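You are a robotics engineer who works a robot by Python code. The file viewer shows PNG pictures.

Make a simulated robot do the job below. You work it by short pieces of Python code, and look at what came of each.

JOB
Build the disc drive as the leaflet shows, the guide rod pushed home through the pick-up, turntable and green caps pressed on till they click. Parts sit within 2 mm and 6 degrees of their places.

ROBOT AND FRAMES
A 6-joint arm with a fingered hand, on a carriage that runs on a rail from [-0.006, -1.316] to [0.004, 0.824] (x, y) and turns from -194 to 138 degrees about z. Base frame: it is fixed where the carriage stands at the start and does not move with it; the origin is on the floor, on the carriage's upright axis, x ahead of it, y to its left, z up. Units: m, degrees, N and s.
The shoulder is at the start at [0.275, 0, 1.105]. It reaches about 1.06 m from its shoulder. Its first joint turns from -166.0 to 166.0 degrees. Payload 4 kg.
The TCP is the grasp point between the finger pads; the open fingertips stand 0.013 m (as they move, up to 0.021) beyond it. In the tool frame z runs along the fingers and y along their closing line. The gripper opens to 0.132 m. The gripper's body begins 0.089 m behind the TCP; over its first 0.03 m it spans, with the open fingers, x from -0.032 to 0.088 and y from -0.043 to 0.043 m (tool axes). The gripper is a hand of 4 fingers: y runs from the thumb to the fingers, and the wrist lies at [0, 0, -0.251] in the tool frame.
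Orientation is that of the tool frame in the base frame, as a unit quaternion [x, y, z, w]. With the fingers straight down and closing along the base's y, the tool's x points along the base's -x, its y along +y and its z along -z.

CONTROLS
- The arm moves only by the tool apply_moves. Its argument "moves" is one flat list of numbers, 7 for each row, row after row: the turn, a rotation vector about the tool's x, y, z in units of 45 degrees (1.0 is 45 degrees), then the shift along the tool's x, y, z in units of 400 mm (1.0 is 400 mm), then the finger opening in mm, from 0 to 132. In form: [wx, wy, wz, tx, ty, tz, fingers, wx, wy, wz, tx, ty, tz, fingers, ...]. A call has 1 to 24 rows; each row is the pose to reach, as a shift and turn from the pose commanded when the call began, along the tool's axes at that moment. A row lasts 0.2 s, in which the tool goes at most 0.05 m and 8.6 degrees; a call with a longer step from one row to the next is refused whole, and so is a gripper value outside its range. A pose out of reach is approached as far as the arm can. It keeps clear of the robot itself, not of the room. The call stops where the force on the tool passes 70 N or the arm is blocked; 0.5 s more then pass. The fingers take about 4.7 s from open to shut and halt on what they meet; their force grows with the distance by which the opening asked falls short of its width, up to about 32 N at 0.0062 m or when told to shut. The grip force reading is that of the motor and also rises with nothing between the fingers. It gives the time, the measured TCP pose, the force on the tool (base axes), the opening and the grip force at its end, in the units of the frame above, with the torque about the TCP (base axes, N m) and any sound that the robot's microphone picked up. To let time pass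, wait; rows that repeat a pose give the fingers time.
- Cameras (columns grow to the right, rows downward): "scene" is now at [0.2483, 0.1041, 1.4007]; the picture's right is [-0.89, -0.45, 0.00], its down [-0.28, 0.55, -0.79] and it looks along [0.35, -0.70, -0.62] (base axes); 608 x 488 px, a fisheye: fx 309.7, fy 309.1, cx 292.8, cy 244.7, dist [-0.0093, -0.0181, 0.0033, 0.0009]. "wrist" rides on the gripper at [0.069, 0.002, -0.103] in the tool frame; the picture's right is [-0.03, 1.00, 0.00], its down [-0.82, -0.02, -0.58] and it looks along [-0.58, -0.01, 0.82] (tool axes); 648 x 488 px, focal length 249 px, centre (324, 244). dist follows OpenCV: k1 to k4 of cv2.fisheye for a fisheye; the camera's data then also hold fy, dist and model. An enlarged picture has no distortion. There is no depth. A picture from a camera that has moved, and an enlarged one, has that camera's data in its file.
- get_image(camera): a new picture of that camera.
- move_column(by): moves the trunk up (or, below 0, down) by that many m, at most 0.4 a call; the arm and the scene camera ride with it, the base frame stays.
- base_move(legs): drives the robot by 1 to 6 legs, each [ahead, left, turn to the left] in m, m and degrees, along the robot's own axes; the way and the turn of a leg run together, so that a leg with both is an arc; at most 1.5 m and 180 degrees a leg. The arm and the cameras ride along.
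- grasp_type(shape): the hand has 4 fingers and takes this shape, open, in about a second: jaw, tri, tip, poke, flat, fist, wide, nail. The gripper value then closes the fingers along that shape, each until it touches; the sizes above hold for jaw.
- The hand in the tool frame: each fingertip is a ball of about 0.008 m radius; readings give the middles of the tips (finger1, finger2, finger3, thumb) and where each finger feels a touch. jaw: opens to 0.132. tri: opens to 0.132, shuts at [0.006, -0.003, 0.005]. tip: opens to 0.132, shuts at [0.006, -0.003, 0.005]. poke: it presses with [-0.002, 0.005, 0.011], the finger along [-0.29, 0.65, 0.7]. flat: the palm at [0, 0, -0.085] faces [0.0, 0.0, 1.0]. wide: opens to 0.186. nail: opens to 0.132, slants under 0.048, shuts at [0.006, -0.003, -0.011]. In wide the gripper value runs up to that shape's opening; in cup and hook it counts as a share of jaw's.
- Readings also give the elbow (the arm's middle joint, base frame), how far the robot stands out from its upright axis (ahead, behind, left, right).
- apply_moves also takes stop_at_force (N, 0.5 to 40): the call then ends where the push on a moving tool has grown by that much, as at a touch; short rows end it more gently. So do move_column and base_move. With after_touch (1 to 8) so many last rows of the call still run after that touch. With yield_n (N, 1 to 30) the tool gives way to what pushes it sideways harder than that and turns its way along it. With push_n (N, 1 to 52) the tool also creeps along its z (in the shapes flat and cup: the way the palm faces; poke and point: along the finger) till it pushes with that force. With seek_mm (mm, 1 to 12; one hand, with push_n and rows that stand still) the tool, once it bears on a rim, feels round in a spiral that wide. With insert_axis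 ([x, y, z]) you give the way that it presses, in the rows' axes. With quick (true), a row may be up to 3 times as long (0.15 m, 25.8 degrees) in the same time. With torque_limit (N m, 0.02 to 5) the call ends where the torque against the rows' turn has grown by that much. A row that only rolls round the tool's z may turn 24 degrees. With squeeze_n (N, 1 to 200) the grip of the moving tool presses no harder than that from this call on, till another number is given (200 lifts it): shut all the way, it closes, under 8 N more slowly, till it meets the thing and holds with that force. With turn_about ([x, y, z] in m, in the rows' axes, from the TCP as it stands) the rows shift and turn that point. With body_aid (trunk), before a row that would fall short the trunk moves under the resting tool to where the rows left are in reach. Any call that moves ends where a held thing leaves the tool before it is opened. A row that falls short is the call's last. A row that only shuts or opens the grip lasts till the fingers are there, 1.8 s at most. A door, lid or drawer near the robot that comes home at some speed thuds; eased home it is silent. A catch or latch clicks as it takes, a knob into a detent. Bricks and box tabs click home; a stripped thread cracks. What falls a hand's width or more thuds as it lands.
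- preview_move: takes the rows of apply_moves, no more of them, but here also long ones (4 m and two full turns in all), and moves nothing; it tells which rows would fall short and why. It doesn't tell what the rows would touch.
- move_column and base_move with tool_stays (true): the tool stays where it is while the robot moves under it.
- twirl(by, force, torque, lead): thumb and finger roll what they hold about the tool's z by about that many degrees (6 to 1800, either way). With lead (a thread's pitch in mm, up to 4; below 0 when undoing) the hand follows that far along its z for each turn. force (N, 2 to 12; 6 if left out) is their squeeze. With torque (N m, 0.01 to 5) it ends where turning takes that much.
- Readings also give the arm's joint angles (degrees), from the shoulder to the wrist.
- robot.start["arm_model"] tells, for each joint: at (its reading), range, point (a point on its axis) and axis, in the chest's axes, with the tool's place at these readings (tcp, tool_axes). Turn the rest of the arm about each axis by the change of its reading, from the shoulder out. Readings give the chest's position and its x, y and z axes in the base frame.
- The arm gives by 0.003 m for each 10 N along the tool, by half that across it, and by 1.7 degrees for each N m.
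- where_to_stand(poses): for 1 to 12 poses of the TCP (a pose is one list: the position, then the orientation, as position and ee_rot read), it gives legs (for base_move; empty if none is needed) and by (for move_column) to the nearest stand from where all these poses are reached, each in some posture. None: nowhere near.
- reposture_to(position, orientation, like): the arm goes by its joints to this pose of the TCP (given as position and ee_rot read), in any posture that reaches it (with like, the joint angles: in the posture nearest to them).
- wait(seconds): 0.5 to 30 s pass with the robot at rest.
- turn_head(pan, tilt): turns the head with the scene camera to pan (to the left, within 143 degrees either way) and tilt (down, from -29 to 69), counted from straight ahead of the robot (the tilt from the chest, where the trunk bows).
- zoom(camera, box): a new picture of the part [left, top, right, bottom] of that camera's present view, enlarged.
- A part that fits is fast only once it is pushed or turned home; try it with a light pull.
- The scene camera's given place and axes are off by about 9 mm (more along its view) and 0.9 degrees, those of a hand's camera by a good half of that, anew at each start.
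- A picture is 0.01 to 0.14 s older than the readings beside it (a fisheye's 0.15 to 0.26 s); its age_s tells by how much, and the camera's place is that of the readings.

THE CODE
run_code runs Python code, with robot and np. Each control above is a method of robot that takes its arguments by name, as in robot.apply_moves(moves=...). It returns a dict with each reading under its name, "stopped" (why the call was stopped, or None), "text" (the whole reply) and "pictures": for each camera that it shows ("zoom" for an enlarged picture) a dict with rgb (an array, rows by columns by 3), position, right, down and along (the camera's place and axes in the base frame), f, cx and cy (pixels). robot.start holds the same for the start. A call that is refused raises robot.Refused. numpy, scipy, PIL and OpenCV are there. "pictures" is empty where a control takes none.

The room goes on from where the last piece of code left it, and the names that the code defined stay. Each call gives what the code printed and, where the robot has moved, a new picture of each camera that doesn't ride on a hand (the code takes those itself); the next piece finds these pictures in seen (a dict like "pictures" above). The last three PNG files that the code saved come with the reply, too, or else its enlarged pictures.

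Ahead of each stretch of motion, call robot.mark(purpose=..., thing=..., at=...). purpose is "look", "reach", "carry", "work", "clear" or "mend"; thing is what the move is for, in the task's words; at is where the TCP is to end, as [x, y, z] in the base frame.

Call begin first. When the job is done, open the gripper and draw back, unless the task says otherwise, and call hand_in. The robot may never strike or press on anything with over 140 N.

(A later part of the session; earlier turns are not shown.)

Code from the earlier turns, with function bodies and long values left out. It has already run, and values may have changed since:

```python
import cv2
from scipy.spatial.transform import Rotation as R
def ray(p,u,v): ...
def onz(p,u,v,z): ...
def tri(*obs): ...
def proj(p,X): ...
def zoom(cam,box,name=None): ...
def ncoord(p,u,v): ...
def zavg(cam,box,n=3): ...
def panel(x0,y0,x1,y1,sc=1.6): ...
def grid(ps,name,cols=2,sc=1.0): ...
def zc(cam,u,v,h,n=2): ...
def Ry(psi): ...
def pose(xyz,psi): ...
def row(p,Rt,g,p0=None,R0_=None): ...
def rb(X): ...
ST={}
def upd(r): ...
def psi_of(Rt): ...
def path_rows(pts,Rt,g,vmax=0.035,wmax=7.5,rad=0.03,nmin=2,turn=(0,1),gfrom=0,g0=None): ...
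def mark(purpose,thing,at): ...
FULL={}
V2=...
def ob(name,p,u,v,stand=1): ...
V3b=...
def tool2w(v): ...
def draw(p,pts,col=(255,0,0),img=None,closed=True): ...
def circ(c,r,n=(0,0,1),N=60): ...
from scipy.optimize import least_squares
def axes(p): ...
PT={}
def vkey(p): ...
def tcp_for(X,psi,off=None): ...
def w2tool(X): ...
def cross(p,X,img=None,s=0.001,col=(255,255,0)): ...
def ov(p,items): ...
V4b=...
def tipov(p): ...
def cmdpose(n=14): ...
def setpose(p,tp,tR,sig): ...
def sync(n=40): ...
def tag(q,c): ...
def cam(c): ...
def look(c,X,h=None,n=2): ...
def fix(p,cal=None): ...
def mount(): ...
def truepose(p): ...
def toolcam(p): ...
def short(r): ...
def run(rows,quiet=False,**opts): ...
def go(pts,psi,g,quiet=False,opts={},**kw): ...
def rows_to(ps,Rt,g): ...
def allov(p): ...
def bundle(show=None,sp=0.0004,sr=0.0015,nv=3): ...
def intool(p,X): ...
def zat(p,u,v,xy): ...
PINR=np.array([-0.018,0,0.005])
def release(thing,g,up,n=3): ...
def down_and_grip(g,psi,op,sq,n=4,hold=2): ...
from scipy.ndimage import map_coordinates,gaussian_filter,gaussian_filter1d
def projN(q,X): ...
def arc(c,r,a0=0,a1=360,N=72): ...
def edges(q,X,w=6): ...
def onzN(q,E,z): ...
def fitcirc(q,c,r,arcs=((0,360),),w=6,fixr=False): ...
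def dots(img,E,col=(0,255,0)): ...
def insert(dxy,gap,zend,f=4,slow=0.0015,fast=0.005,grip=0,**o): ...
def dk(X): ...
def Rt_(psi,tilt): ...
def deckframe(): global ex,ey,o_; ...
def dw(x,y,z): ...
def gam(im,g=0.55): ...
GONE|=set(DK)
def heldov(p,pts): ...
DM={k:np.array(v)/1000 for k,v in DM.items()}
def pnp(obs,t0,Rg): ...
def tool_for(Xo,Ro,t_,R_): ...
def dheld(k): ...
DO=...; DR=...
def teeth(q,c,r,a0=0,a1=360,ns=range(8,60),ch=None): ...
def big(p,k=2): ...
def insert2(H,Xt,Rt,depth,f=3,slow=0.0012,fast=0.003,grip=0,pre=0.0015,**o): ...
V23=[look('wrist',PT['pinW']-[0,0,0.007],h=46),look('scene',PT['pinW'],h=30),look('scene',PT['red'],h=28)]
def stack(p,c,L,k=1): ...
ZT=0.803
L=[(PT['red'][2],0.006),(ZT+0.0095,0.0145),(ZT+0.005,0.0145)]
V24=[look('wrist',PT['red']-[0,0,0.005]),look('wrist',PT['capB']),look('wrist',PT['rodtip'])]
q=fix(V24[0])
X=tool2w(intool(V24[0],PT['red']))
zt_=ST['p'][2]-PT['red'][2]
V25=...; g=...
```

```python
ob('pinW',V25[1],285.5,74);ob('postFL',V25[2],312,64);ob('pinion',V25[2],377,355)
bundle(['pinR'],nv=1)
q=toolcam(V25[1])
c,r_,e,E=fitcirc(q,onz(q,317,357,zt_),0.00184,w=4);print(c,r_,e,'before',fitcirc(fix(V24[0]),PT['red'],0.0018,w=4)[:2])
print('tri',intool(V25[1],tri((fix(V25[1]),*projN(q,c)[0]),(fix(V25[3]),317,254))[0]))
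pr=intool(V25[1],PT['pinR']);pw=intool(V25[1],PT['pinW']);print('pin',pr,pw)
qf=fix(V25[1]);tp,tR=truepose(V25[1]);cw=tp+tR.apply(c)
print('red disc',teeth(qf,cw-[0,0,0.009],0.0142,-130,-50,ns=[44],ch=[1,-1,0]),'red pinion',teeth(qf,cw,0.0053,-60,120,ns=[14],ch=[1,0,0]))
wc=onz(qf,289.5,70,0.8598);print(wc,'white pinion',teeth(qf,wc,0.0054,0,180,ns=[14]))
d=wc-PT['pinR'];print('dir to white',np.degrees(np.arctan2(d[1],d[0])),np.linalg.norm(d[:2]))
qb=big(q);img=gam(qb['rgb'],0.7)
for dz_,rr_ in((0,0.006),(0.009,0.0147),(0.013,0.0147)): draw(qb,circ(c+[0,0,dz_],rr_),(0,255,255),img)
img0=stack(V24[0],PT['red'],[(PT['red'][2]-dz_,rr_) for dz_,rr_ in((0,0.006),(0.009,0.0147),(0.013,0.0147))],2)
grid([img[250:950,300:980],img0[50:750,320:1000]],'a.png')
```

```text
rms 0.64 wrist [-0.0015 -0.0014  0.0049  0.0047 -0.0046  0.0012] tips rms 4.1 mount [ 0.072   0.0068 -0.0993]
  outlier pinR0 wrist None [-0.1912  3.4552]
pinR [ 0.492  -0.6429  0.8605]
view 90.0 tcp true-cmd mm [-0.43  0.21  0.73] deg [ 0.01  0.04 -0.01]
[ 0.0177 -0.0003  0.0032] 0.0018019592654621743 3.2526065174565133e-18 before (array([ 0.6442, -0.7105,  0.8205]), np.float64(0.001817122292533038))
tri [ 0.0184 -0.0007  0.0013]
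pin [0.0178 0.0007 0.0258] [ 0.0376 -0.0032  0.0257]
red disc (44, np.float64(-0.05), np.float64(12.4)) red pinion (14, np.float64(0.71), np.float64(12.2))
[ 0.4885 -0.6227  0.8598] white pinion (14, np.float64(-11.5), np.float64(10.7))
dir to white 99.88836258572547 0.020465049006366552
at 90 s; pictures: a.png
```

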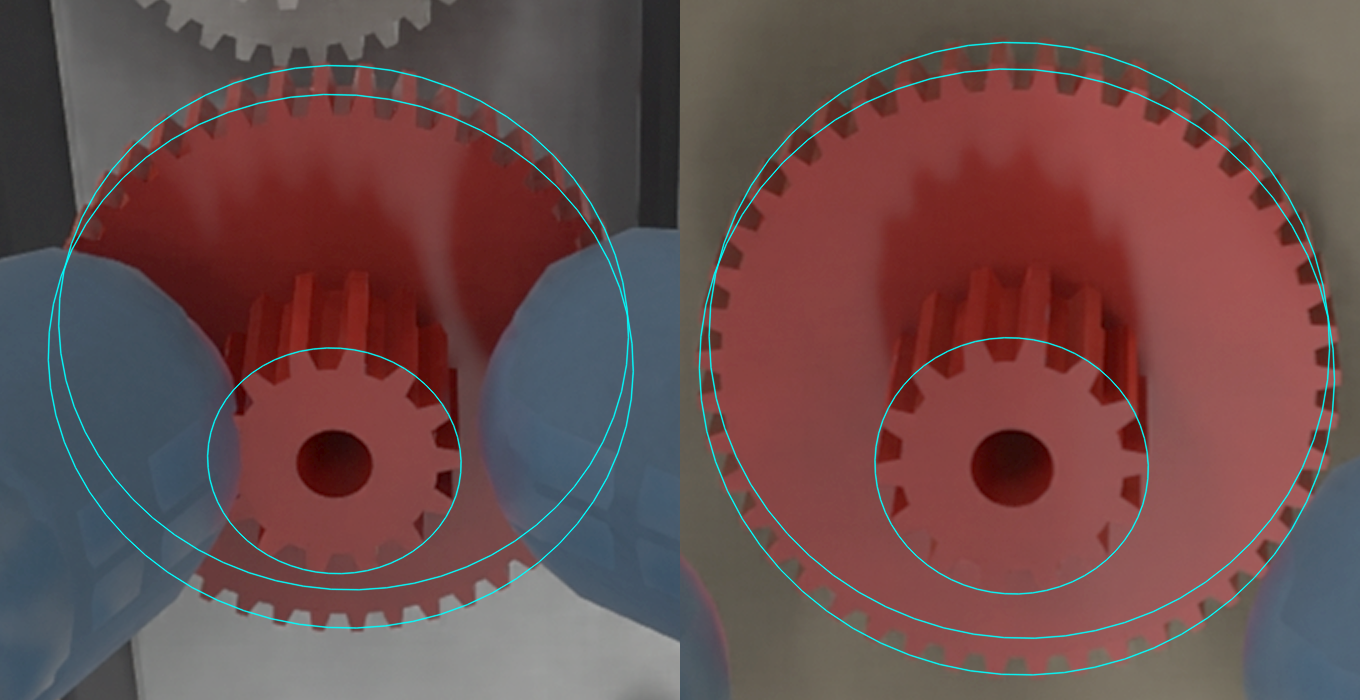

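```python
r=insert2([0.0178,-0.0003,0.0207],tool2w(pr),-90.4,0.0143)
V26=[look('wrist',tool2w([0.022,0,0.016]),h=50),look('scene',PT['pinR'],h=30)]
grid([allov(p)[:488] for p in V26],'a.png')
```

```text
time_s: 92.7 | position: [0.4932, -0.6616, 0.8676] | force: [0.2, 0.2, 2.8] | wrist_torque: [0.07, -0.01, 0.03] | opening: 0.0055 | gripper_force: 6.1 | touch: [[0.0175, 0.0133, 0.0146], -, -, [0.017, -0.0142, 0.0137]] | stopped: None
   cmd [ 0.4927 -0.6608  0.8661] psi -90.37 zaxis [0.0001 0.0004] tips [[18.0, 14.9, 5.9], [-18.0, 5.9, 4.0], [-18.0, -6.1, 3.9], [18.0, -13.1, 5.9]]
depth 0.014355763875104732
at 93 s; pictures: scene, a.png
```

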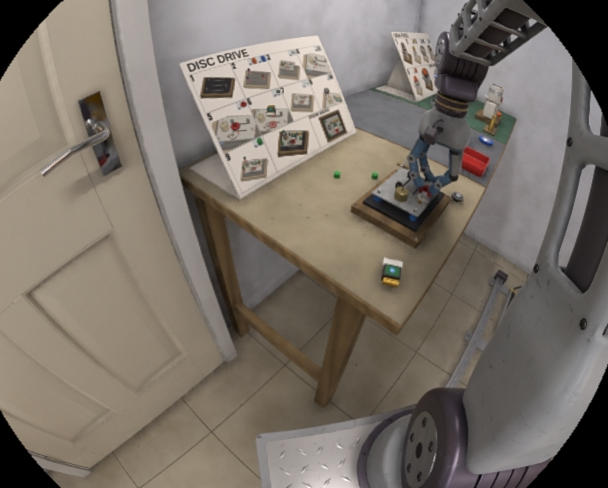

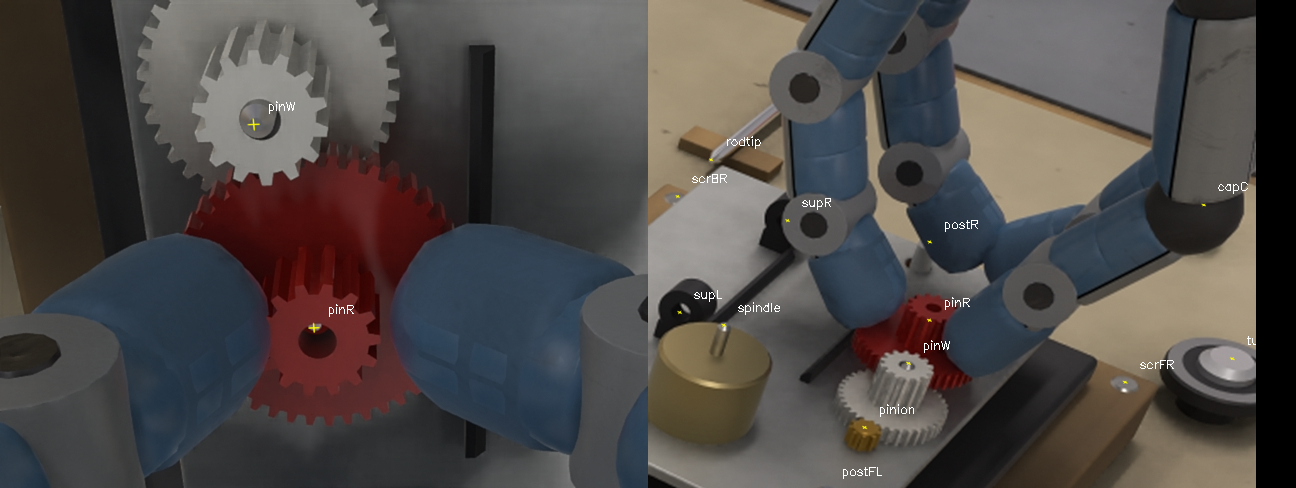

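```python
release('red gear',24,0.025)
V27=[look('wrist',PT['pinR']+[0.003,0.004,-0.005],h=50),look('scene',PT['pinR'],h=30),look('scene',PT['lens'],h=36)]
q=fix(V2[0]);zl=PT['lens'][2];print(PT['lens'])
C=[onz(q,*uv,zl-0.001) for uv in [(374,109),(487,138),(477,250),(366,222)]];print('green',C)
d=(C[2]+C[3]-C[0]-C[1])/2;e=(C[1]+C[2]-C[0]-C[3])/2;print(np.degrees(np.arctan2(d[1],d[0])),np.degrees(np.arctan2(e[1],e[0])),np.linalg.norm(d),np.linalg.norm(e))
B=[onz(q,*uv,zl-0.0015) for uv in [(363,89),(503,124),(490,270),(353,234)]];print(np.linalg.norm(B[1]-B[0]),np.linalg.norm(B[2]-B[1]))
grid([allov(V27[0]),allov(V27[1])[60:548],allov(V27[2])[60:548]],'a.png',3)
```

```text
time_s: 94.6 | position: [0.4939, -0.6606, 0.8912] | force: [-0.4, 0.1, 1.2] | wrist_torque: [0.01, -0.02, 0.0] | opening: 0.0241 | gripper_force: 0.0 | stopped: None
   cmd [ 0.4925 -0.6609  0.8913] psi -90.35 zaxis [-0.0016 -0.0001] tips [[18.0, 20.0, 5.0], [-17.9, 20.0, 5.0], [-17.9, -20.0, 5.1], [18.0, -20.0, 6.1]]
[ 0.455  -0.4523  0.8205]
green [array([ 0.441 , -0.4491,  0.8195]), array([ 0.4609, -0.439 ,  0.8195]), array([ 0.4692, -0.4553,  0.8195]), array([ 0.4489, -0.4655,  0.8195])]
-63.54190366065168 26.793478087139267 0.018255730313575507 0.02248468682028053
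0.027517939460581706 0.023899037668515057
at 95 s; pictures: scene, a.png
```

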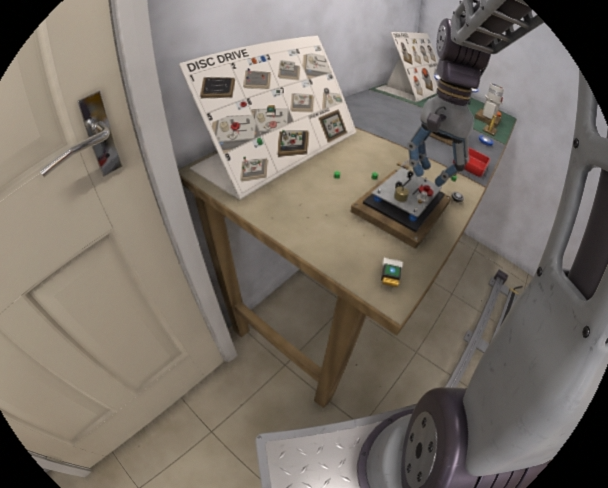

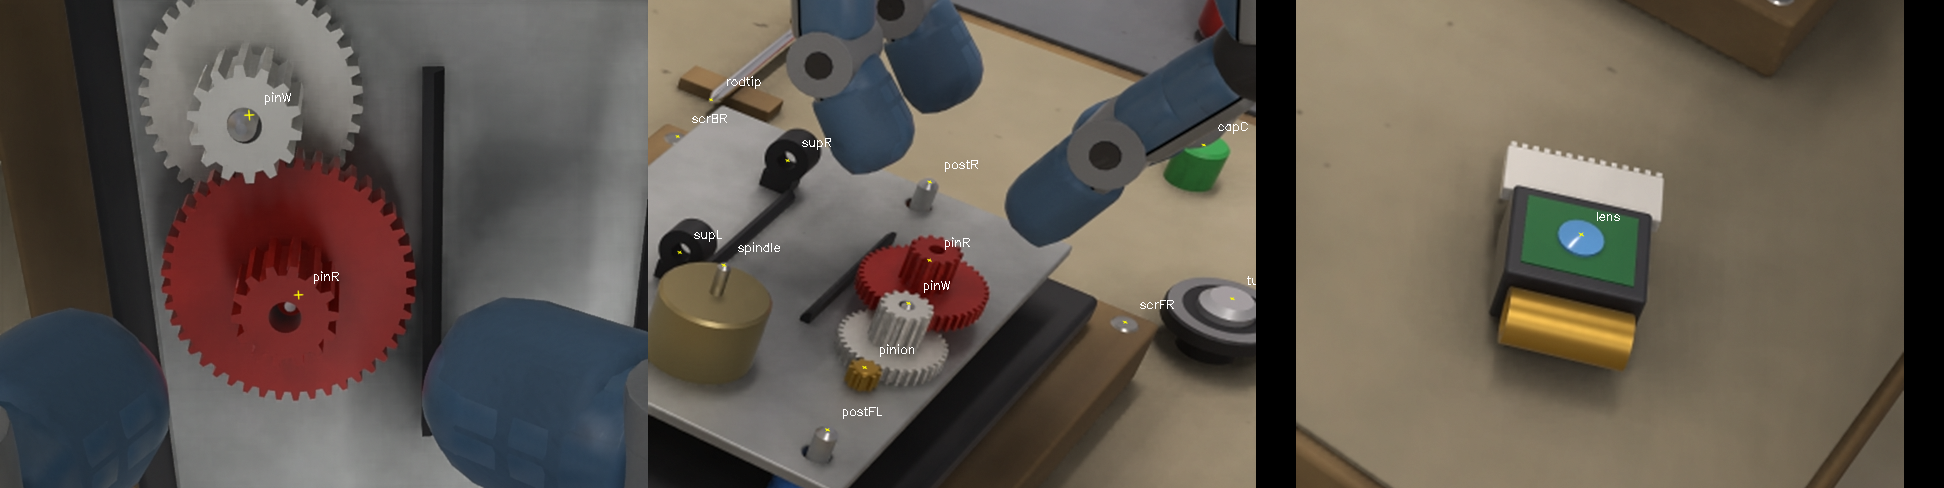

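```python
ob('pinW',V27[0],241,126)
RP=Rt_(-63.4,15)
g=tcp_for([*PT['lens'][:2],ZT+0.0115],RP,PINR)
rows=path_rows([[g[0],g[1],0.897],g+[0,0,0.022]],RP,37,rad=0.045)
print(robot.preview_move(moves=rows)['text'])
mark('reach','pick-up',g)
r=run(rows)
V28=[look('wrist',PT['lens'],h=58),FULL['wrist_raw']]
q=fix(V27[0]);c=onz(q,285,317,0.8632)
grid([allov(V28[0]),V28[1],stack(V27[0],c,[(c[2]-dz_,rr_) for dz_,rr_ in((0,0.006),(0.009,0.0147),(0.013,0.0147))],2)[290:830,260:908]],'a.png',3)
```

```text
every row is in reach
fingertips at the last pose, as now bent (base frame): [[0.458, -0.412, 0.846], [0.473, -0.443, 0.837], [0.437, -0.461, 0.836], [0.422, -0.43, 0.845]]
time_s: 97.2 | position: [0.4477, -0.4398, 0.846] | force: [0.6, -0.5, -0.4] | wrist_torque: [-0.01, 0.03, -0.01] | opening: 0.0369 | gripper_force: 0.0 | stopped: None
   cmd [ 0.448  -0.4377  0.8459] psi -63.37 zaxis [-0.1145  0.2319] tips [[18.0, 26.0, 4.9], [-18.0, 27.0, 4.9], [-18.1, -27.0, 4.9], [18.0, -27.0, 5.9]]
at 97 s; pictures: scene, a.png
```

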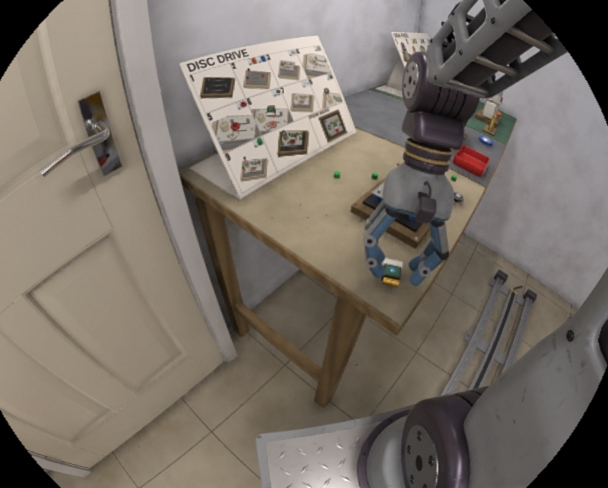

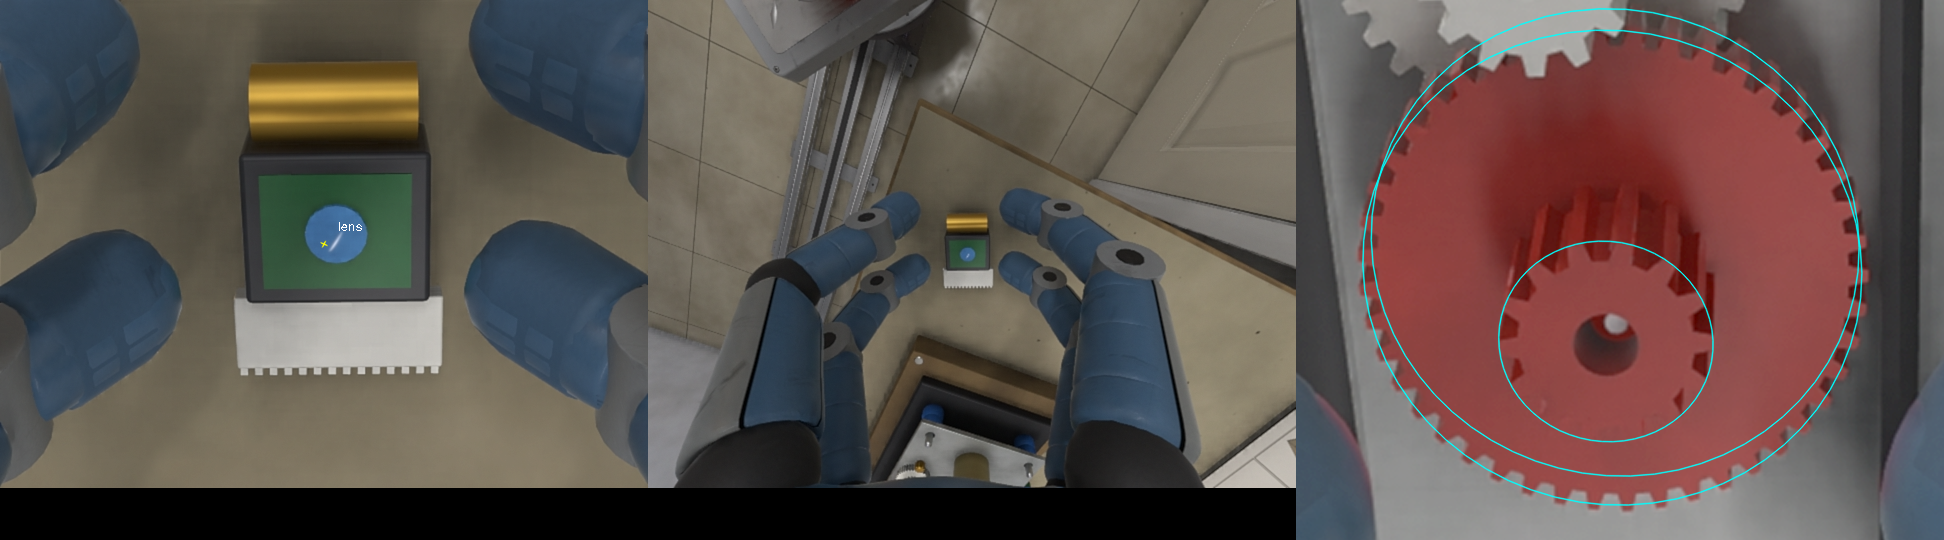

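```python
ob('lens',V28[0],336,234)
for k,a_,b_,c_,d_ in [('g1',(259,176),(374,109),None,(232,196)),('g2',(412,174),(487,138),(317,50),(343,214)),('g3',(411,287.5),(477,250),(313,314),(338,284)),('g4',(264,289.5),(366,222),(59,245),(224,264)),
   ('k1',(237.5,368.5),(339,302),(27,426),(210,150)),('k2',(441.5,366.5),(492,340),None,(367,176))]:
    ob(k,V28[0],*a_);ob(k,V2[0],*b_)
    if c_: ob(k,V3b[1],*c_)
V28b=[look('wrist',PT['scrFL']),look('wrist',(PT['postFL']+PT['postBL'])/2,h=52),look('wrist',PT['lens']+[0.008,-0.016,0])]
grid([allov(p) for p in V28b],'a.png',3)
```

```text
at 97 s; pictures: a.png
```

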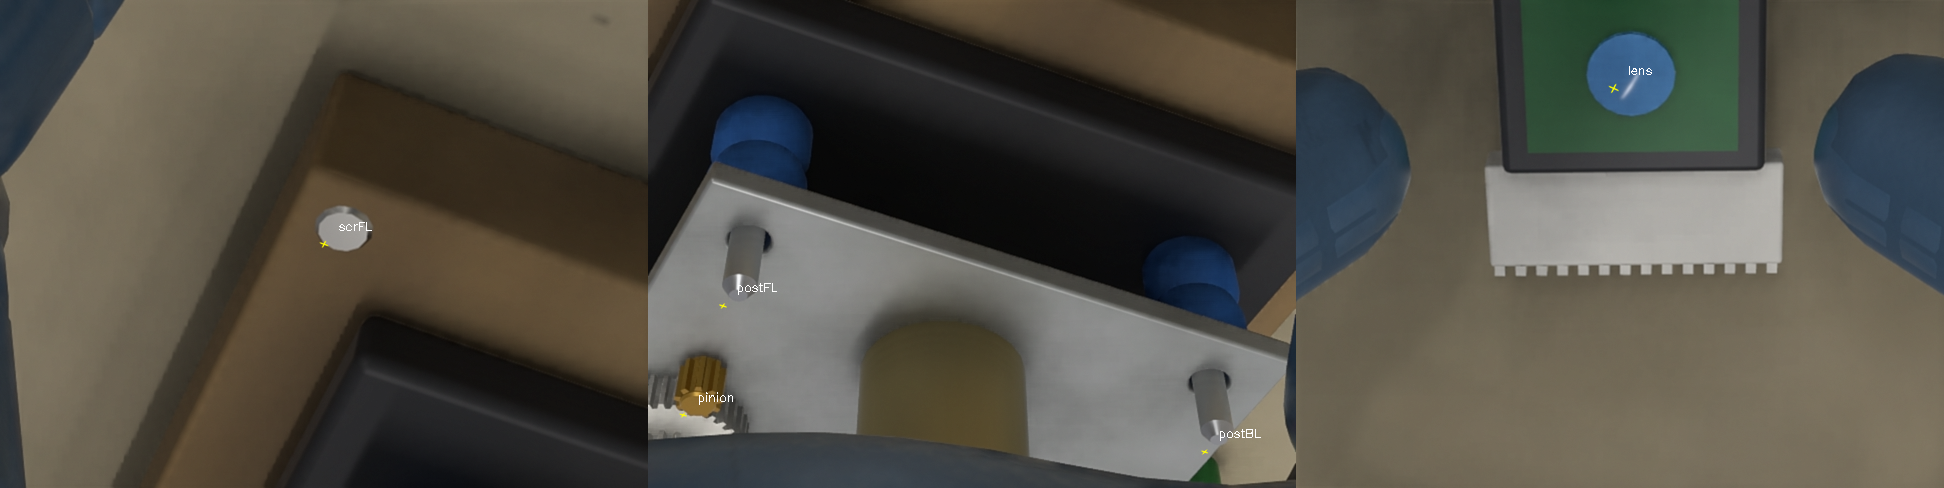

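```python
ob('scrFL',V28b[0],343,231.5);ob('postFL',V28b[1],91,297);ob('postBL',V28b[1],569,440);ob('pinion',V28b[1],51,403)
for p in V28[:1]+V28b: p['sig']=4
bundle(['lens'],nv=2)
print(ST['r']['joint angles'],ST['r']['chest position'],ST['r']['ee_rot'],ST['R'].as_quat())
G=np.array([PT[k] for k in('g1','g2','g3','g4')]);pc=G.mean(0);py=(G[0]+G[3]-G[1]-G[2]);py[2]=0;py/=np.linalg.norm(py);px=np.cross(py,[0,0,1]);po=np.r_[pc[:2],ZT]
def pk(X): return (np.array([(X-po)@px,(X-po)@py,X[2]-po[2]])*1000).round(2)
print('px',px,np.degrees(np.arctan2(-px[1],-px[0])))
for k in('g1','g2','g3','g4','k1','k2','lens'): print(k,pk(PT[k]))
q=fix(V28b[2]);zk=(PT['k1'][2]+PT['k2'][2])/2
print('teeth ends',[pk(onz(q,*uv,zk)) for uv in[(204,276),(476,272.5)]])
q=fix(V28[0]);print('body',[pk(onz(q,*uv,ZT+0.016)) for uv in[(240,153),(431,150),(429,301),(246,303)]],[pk(onz(q,*uv,ZT+0.0005)) for uv in[(247,128),(424,124)]])
```

```text
rms 0.66 wrist [-0.0014 -0.0014  0.005   0.0047 -0.0046  0.0011] tips rms 4.4 mount [ 0.0721  0.0068 -0.0995]
  outlier pinR0 wrist None [-0.18    3.5104]
lens [ 0.4549 -0.4523  0.8203]
view 94.6 tcp true-cmd mm [ 0.76  0.79 -0.37] deg [ 0.07 -0.06  0.01]
view 97.2 tcp true-cmd mm [-1.31 -1.52  1.11] deg [ 0.05  0.01 -0.13]
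[7.5, -0.7, 0.0, 134.5, 5.0, 60.7, -76.3] [0.248, -0.2538, 0.8949] [0.522, 0.843, 0.07, -0.11] [ 0.5209  0.8436  0.0692 -0.1106]
px [-0.435   0.9004  0.    ] -64.21356810401976
g1 [ 9.06 11.04 16.52]
g2 [  9.03 -11.09  16.46]
g3 [ -9.03 -11.08  16.44]
g4 [-9.06 11.13 16.43]
k1 [-23.77  16.11  14.15]
k2 [-23.67 -16.03  14.43]
lens [ 0.05 -0.02 17.35]
teeth ends [array([-24.93,  15.1 ,  14.29]), array([-24.94, -14.85,  14.29])]
body [array([12.44, 13.55, 16.  ]), array([ 12.46, -13.86,  16.  ]), array([-11.54, -13.74,  16.  ]), array([-11.46,  13.96,  16.  ])] [array([11.5 , 14.15,  0.5 ]), array([ 11.71, -13.75,   0.5 ])]
at 97 s; pictures: none, as the robot has not moved
```

```python
PM={k:pk(PT[k])/1000 for k in('g1','g2','g3','g4','k1','k2','lens')}
RPK=R.from_matrix(np.array([px,py,[0,0,1]]).T);print(np.linalg.det(np.array([px,py,[0,0,1]])))
X=tool2w(intool(V28[0],po+[0,0,0.011]))
RP=Rt_(-64.1,15)
g=tcp_for(X,RP,PINR)-[0,0,0.0003]
r=down_and_grip(g,RP,37,10)
GONE|=set(PM)
V29=[look('wrist',PT['lens'],h=62)]
grid([V29[0],look('scene',PT['lens'],h=36)['rgb'][60:548]],'a.png')
```

```text
1.0
time_s: 103.5 | position: [0.4499, -0.4365, 0.8219] | force: [-0.6, -0.4, 1.6] | mean force: [-0.13, -0.27, 1.24] | wrist_torque: [-0.04, 0.0, 0.01] | opening: 0.0078 | gripper_force: 3.3 | touch: [-, [-0.0193, 0.0149, 0.0056], [-0.0195, -0.0152, 0.0074], -] | stopped: None
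   cmd [ 0.4493 -0.4364  0.8221] psi -64.09 zaxis [-0.1124  0.2337] tips [[18.0, 7.0, 5.0], [-18.0, 19.9, 5.0], [-18.0, -20.0, 4.9], [18.0, -6.0, 5.0]]
at 116 s; pictures: scene, a.png
```

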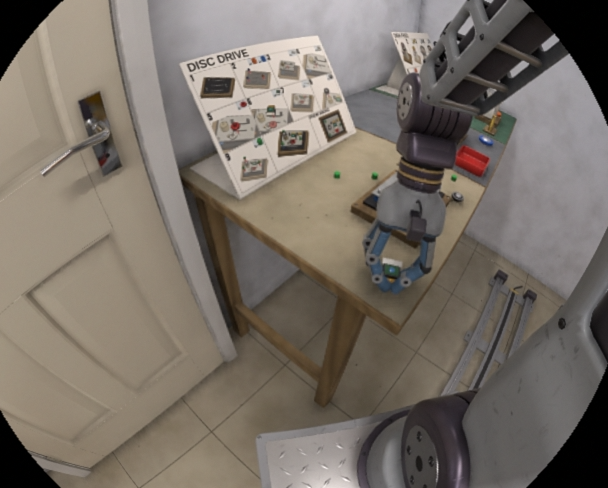

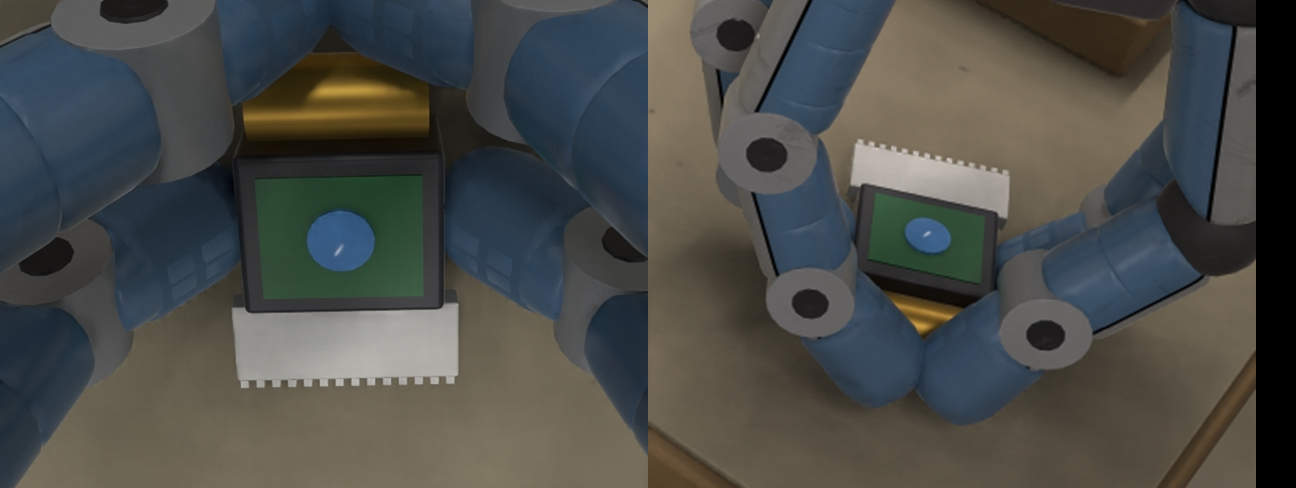

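```python
tq=toolcam(V29[0])
t_,R_=pnp([(tq,PM['g1'],255,179),(tq,PM['g2'],422.5,176),(tq,PM['g3'],423,297),(tq,PM['g4'],263,299.5),(tq,PM['k1'],239,380),(tq,PM['k2'],457,376.5),(tq,PM['lens'],341,241)],w2tool(po),ST['R'].inv()*RPK)
print(tool2w(t_),po,(ST['R']*R_).as_euler('xyz',degrees=True))
def refit_deck():
    global DO,DR
    ks=['pinW','pinR','pinion','spindle','supL','supR']
    so=least_squares(lambda x:np.concatenate([x[:3]+R.from_euler('z',x[3]).apply(DM[k])-PT[k] for k in ks]),[*DO,0],x_scale=1e-3)
    DO,DR=so.x[:3],R.from_euler('z',so.x[3]);print('deck',DO,np.degrees(so.x[3]),(so.fun*1000).round(1))
refit_deck()
def dw(x,y,z): return DO+DR.apply(np.array([x,y,z])/1000)
Rlev=ST['R'].inv()*R.from_euler('z',(ST['R']*R_).as_euler('xyz')[2]); tlev=t_+R_.apply([0,0,0.016])-Rlev.apply([0,0,0.016])
g,Rt=tool_for(dw(0,-66.2,10),DR,tlev,Rlev)
rows=path_rows([[*ST['p'][:2],g[2]+0.03],g+[0,0,0.03],g],Rt,0,rad=0.03,turn=(0.08,0.88),wmax=8.2)
print(len(rows)//7,robot.preview_move(moves=rows)['text'])
mark('carry','pick-up',g-[0,0,0.01])
r=run(rows)
V30=[look('wrist',dw(-4,-66,26),h=62),look('wrist',PT['pinW']+[0,0.01,0],h=62),FULL['wrist_raw'],look('scene',dw(0,-66,15),h=32)]
grid([allov(p)[:488] for p in V30],'a.png')
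```

```text
pnp res [ 0.4  0.4 -0.5  0.1  0.2 -1.   0.6 -0.5 -1.  -0.1  0.7  0.5 -0.2  0.6]
[ 0.4573 -0.452   0.8012] [ 0.4549 -0.4523  0.803 ] [ -0.4468   0.5661 115.7907]
deck [ 0.5227 -0.5771  0.8459] -0.5555509056269052 [ 0.1 -0.  -0.2 -0.1  0.1 -0.1  0.1  0.  -0.2 -0.   0.1 -0.1 -0.2  0.1  0.6  0.2 -0.3 -0.1]
22 every row is in reach
fingertips at the last pose, as now bent (base frame): [[0.558, -0.65, 0.877], [0.523, -0.663, 0.867], [0.523, -0.623, 0.867], [0.558, -0.637, 0.877]]
time_s: 123.1 | position: [0.5404, -0.6426, 0.8753] | force: [-0.5, -0.1, -0.7] | wrist_torque: [0.0, -0.01, 0.02] | opening: 0.0073 | gripper_force: 3.4 | touch: [-, [-0.0179, 0.0142, 0.0046], [-0.0182, -0.0141, 0.0054], -] | stopped: None
   cmd [ 0.5393 -0.6432  0.8768] psi -180.45 zaxis [ 0.2583 -0.003 ] tips [[18.1, 7.0, 5.0], [-17.9, 20.9, 5.1], [-17.9, -20.1, 5.0], [18.0, -6.1, 4.9]]
at 137 s; pictures: scene, a.png
```

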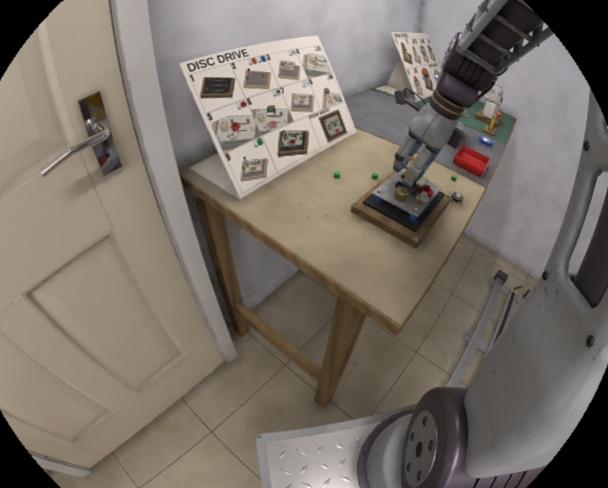

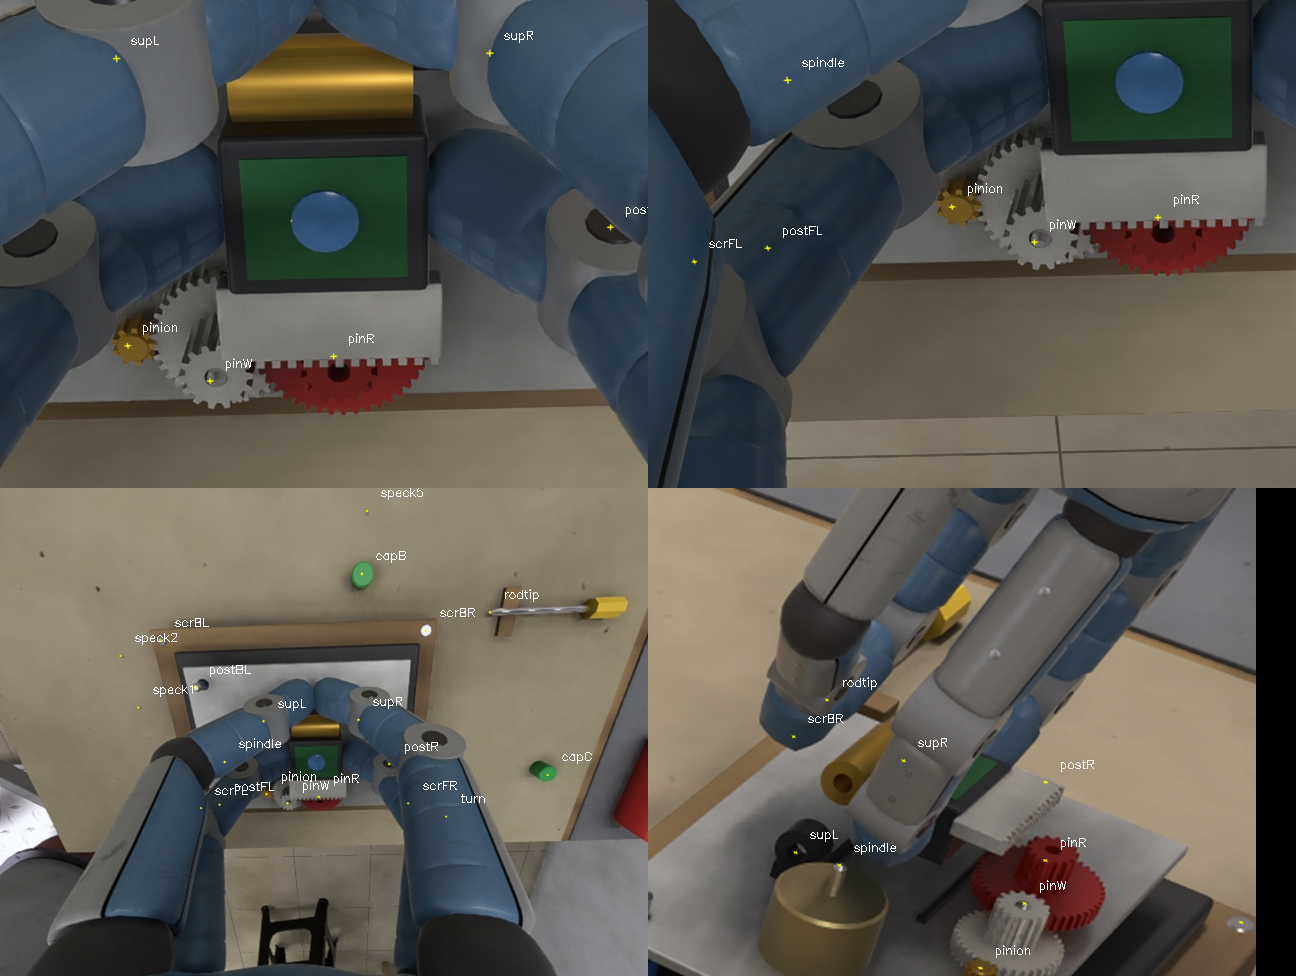

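```python
def green_corners(p,init):
    im=p['rgb'].astype(float);s=(im[...,1]-0.5*(im[...,0]+im[...,2]));s=gaussian_filter(s,0.8);C=np.array(init,float)
    for it,w in enumerate((8,3)):
        Ls=[]
        for i in range(4):
            a,b=C[i],C[(i+1)%4];T=(b-a)/np.linalg.norm(b-a);N=np.array([T[1],-T[0]]);ss=np.arange(-w,w+.01,0.1)
            Pp=(a+np.linspace(0.12,0.88,40)[:,None]*(b-a))[:,None]+ss[None,:,None]*N
            pr=map_coordinates(s,[Pp[...,1]-0.5,Pp[...,0]-0.5],order=3);E=Pp[np.arange(40),np.abs(np.gradient(pr,axis=1)).argmax(1)]
            vx,vy,x0,y0=cv2.fitLine(E.astype(np.float32),cv2.DIST_HUBER,0.3,0.01,0.01).ravel();Ls.append(np.cross([x0,y0,1],[x0+100*vx,y0+100*vy,1]))
        C=np.array([(lambda h:h[:2]/h[2])(np.cross(Ls[i-1],Ls[i])) for i in range(4)])
    return C
V31=[look('wrist',dw(-4,-66,26),h=50),look('wrist',PT['postBL']),look('wrist',(PT['scrBR']+PT['rodtip'])/2),look('wrist',onz(FULL['wrist'],590,120,0.809)),look('wrist',PT['capC']),look('scene',dw(0,-66,15),h=32)]
init=np.array([(239,160),(406.5,156),(408,276.5),(248,280.5)])
c30=green_corners(V30[0],init)
i31=(init-[V30[0]['cx'],V30[0]['cy']])/V30[0]['f']*V31[0]['f']+[V31[0]['cx'],V31[0]['cy']]
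c31=green_corners(V31[0],i31)
print(c30,(c31-[V31[0]['cx'],V31[0]['cy']])/V31[0]['f']*V30[0]['f']+[V30[0]['cx'],V30[0]['cy']],c31)
grid([gam(allov(p)[:488],0.8) for p in V31],'a.png')
```

```text
[[238.7177 159.796 ]
 [406.816  155.4664]
 [407.5819 276.5275]
 [247.5698 280.5516]] [[238.762  159.7392]
 [406.7718 155.3283]
 [407.5979 276.5746]
 [247.5324 280.315 ]] [[218.3447 139.6066]
 [426.6597 134.1376]
 [427.684  284.4707]
 [229.219  289.1084]]
at 143 s; pictures: a.png
```

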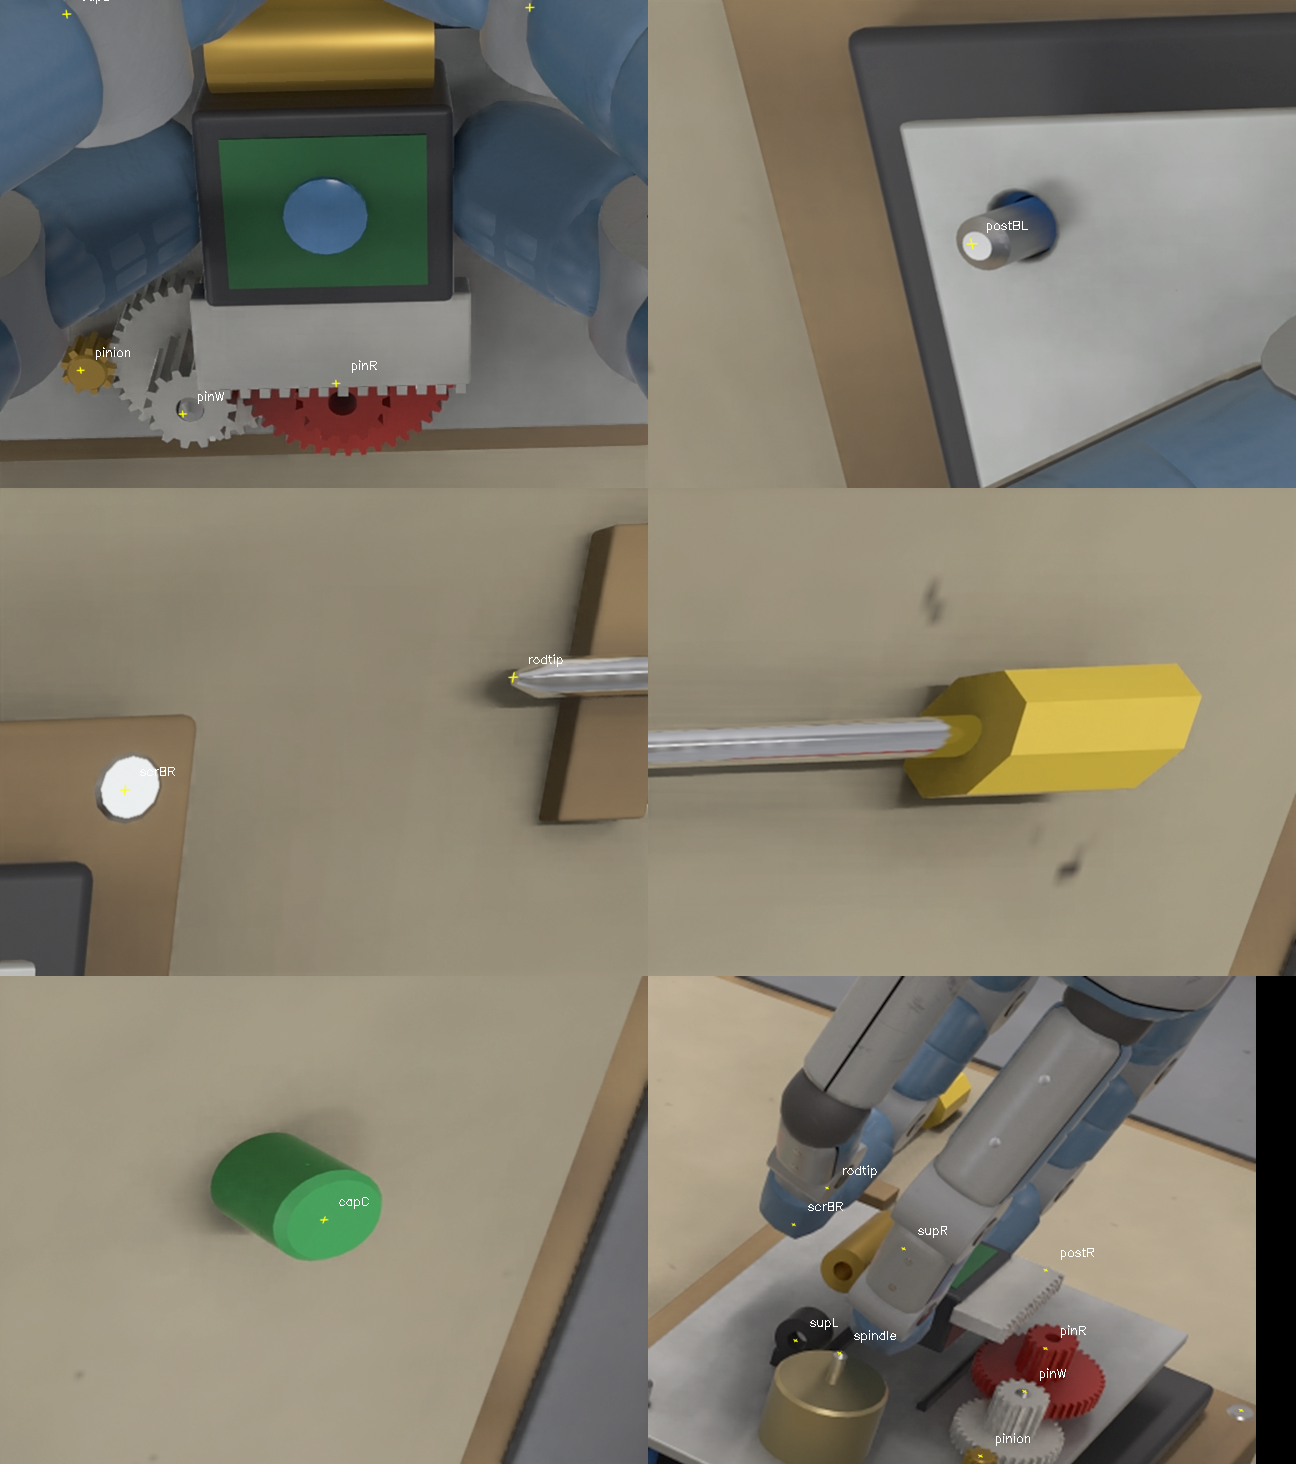

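```python
ob('pinion',V31[0],86,374);ob('pinW',V31[0],187,414);ob('postBL',V31[1],329,246);ob('scrBR',V31[2],130,299);ob('rodtip',V31[2],513,194);ob('capC',V31[4],333.5,243.5)
bundle(['capC','rodtip'],nv=1);refit_deck()
qf=fix(V31[0])
obs=[(qf,PM[k],*c) for k,c in zip(('g1','g2','g3','g4'),c31)]+[(qf,PM['k1'],199,389.5),(qf,PM['k2'],470,383),(qf,PM['lens'],325,216.5)]
Xp,Rp=pnp(obs,dw(0,-66,10),DR)
def indeck(X): return (DR.inv().apply(np.array(X)-DO)*1000).round(2)
print(indeck(Xp),(DR.inv()*Rp).as_rotvec(degrees=True))
qs=fix(V31[5])
print('sleeve pred',proj(qs,Xp+Rp.apply([0.018,0.0125,0.010])),'k1',proj(qs,Xp+Rp.apply(PM['k1'])),'k2',proj(qs,Xp+Rp.apply(PM['k2'])))
print('red top',indeck(onz(qf,343,403,0.8633)))
qb=big(qs,3);img=gam(qb['rgb'],0.7)
for k in('k1','k2','g3','g4'): cross(qb,Xp+Rp.apply(PM[k]),img,0.0005,(255,0,0))
draw(qb,circ(Xp+Rp.apply([0.018,0.0125,0.010]),0.006,[0,1,0]),(255,0,0),img)
for k in('supL','spindle','pinW'): cross(qb,PT[k],img,0.0005,(255,0,0))
grid([img[650:1400,330:1450]],'a.png',1)
```

```text
rms 0.68 wrist [-0.001  -0.0015  0.0052  0.0047 -0.0046  0.0011] tips rms 4.4 mount [ 0.072   0.0067 -0.0995]
  outlier pinR0 wrist None [-0.1904  3.4894]
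capC [ 0.4745 -0.8256  0.8147]
rodtip [ 0.5956 -0.7591  0.8092]
view 123.1 tcp true-cmd mm [ 0.09  0.4  -0.1 ] deg [ 0.04 -0.03 -0.08]
deck [ 0.5227 -0.5771  0.8459] -0.5500363354161187 [ 0.   0.  -0.1 -0.1  0.1 -0.1  0.1  0.  -0.3 -0.1  0.1 -0.  -0.2  0.1  0.6  0.3 -0.4 -0.1]
pnp res [ 0.3  0.5 -0.8  0.4  0.2 -1.   0.3 -0.5 -1.1 -0.1  0.8  0.5  0.3  0.2]
[  0.13 -65.8   10.06] [0.1081 0.4281 0.0902]
sleeve pred [194.5878 297.8963] k1 [353.9269 356.6591] k2 [413.842  299.2874]
red top [-30.93 -66.48  17.42]
at 143 s; pictures: a.png
```

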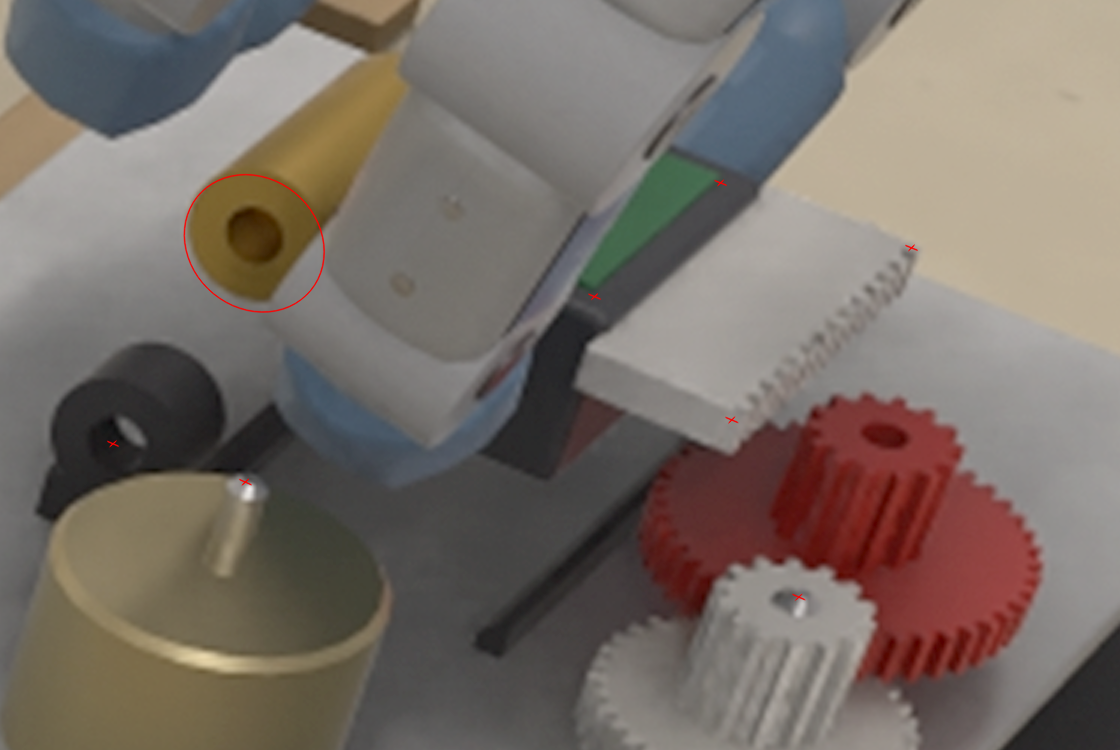

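```python
p=ST['p']+[-0.0003,-0.00055,0];z0_=p[2]
r=run(rows_to([p-[0,0,d/1000] for d in(1,2.5,4,5.5,7,8.2,9.2,10,10.6,11.1,11.5)],ST['R'],0),stop_at_force=3)
print(z0_-ST['p'][2])
V32=[look('wrist',dw(-4,-66,16),h=50,n=1),look('scene',dw(0,-66,15),h=32,n=1)]
grid([allov(p)[:488] for p in V32],'a.png')
```

```text
time_s: 147.3 | position: [0.5382, -0.6439, 0.8652] | force: [0.0, 0.4, -0.8] | wrist_torque: [0.03, 0.02, -0.04] | opening: 0.0073 | gripper_force: 2.6 | touch: [-, [-0.0188, 0.014, 0.005], [-0.018, -0.0143, 0.0053], -] | stopped: None
   cmd [ 0.5391 -0.6438  0.8653] psi -180.47 zaxis [ 0.2585 -0.004 ] tips [[18.0, 7.0, 4.9], [-17.9, 21.1, 4.9], [-18.1, -20.0, 5.0], [17.9, -6.1, 5.0]]
0.011476877507546224
at 159 s; pictures: scene, a.png
```

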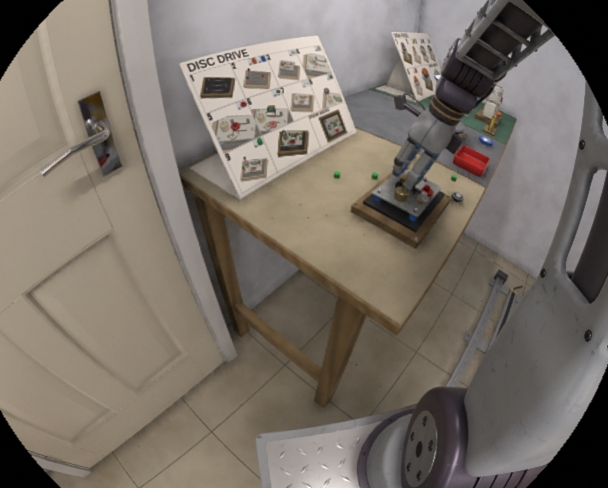

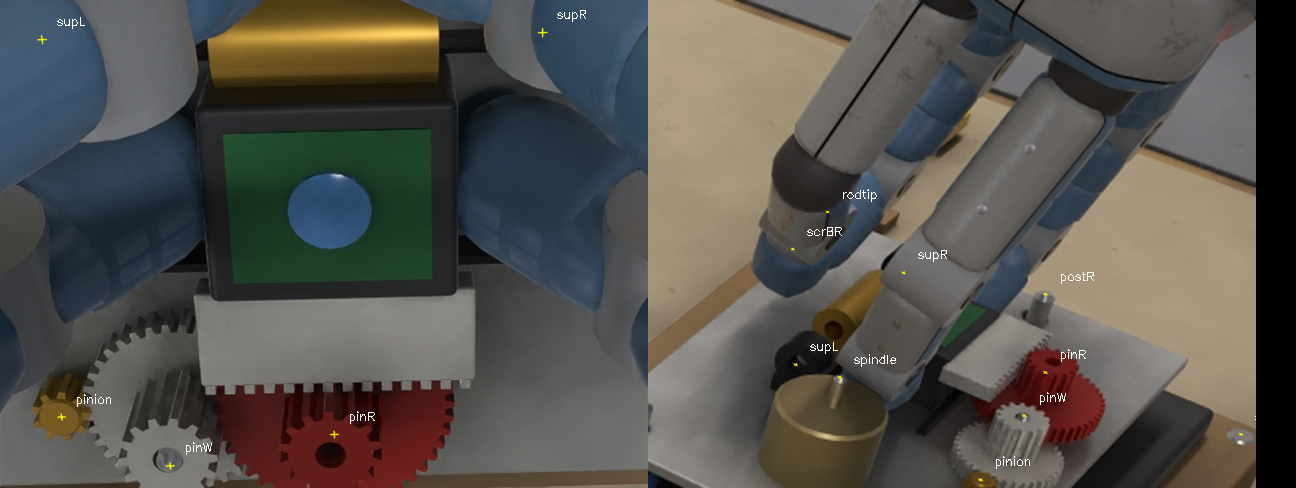

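```python
V32+=[look('wrist',PT['postBL'],n=1),look('wrist',PT['scrBR'],n=1)]
def blob(p,X,rad=30,thr=0.8):
    u,v=proj(fix(p),X);u0,v0=int(u-rad),int(v-rad);im=gaussian_filter(p['rgb'].astype(float).min(2),1)[v0:v0+2*rad,u0:u0+2*rad]
    m=im>np.median(im)+thr*(im.max()-np.median(im));from scipy.ndimage import label,center_of_mass
    l,n=label(m);k=np.argmax(np.bincount(l.ravel())[1:])+1;cy,cx=center_of_mass(l==k);return u0+cx+.5,v0+cy+.5
b1=blob(V32[2],PT['postBL'],25,0.7);b2=blob(V32[3],PT['scrBR'],60,0.7);print(b1,b2)
ob('postBL',V32[2],*b1);ob('scrBR',V32[3],*b2);ob('pinion',V32[0],59.5,419);ob('pinW',V32[0],165,463)
bundle([],nv=1)
def pickpose(p,init,extra=[]):
    qf=fix(p);c=green_corners(p,init)
    Xp,Rp=pnp([(qf,PM[k],*c_) for k,c_ in zip(('g1','g2','g3','g4'),c)]+[(qf,PM[k],u,v) for k,u,v in extra],dw(0,-66,0),DR)
    print(indeck(Xp),(DR.inv()*Rp).as_rotvec(degrees=True));return Xp,Rp
Xp,Rp=pickpose(V32[0],[(223,134),(431,129),(432,279),(234,283.5)],[('k1',203,384),('k2',474,378),('lens',329.5,211)])
qb=big(fix(V32[1]),3);img=gam(qb['rgb'],0.7)
for k in('k1','k2','g3','g4'): cross(qb,dw(0,-66.3,0)+DR.apply(PM[k]),img,0.0005,(255,0,0))
draw(qb,circ(dw(18,-66.3+12.5,10),0.0055,[0,1,0]),(255,0,0),img)
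for k in('supL','spindle','pinW'): cross(qb,PT[k],img,0.0005,(255,0,0))
grid([img[800:1400,330:1450]],'a.png',1)
```

```text
(np.float64(319.9451313755796), np.float64(247.758114374034)) (np.float64(314.70922459893046), np.float64(246.81383689839572))
rms 0.69 wrist [-0.001  -0.0014  0.0051  0.0047 -0.0046  0.001 ] tips rms 4.5 mount [ 0.0721  0.0068 -0.0995]
  outlier pinR0 wrist None [-0.1841  3.4876]
view 147.3 tcp true-cmd mm [ 0.2  -0.46  0.39] deg [-0.04 -0.   -0.03]
pnp res [ 0.5  0.6 -0.6  0.5 -0.2 -1.1 -0.  -0.7 -1.   0.1  1.1  0.4  0.2  0.2]
[  0.04 -67.28  -0.84] [-0.0468  0.5703  0.0623]
at 161 s; pictures: a.png
```

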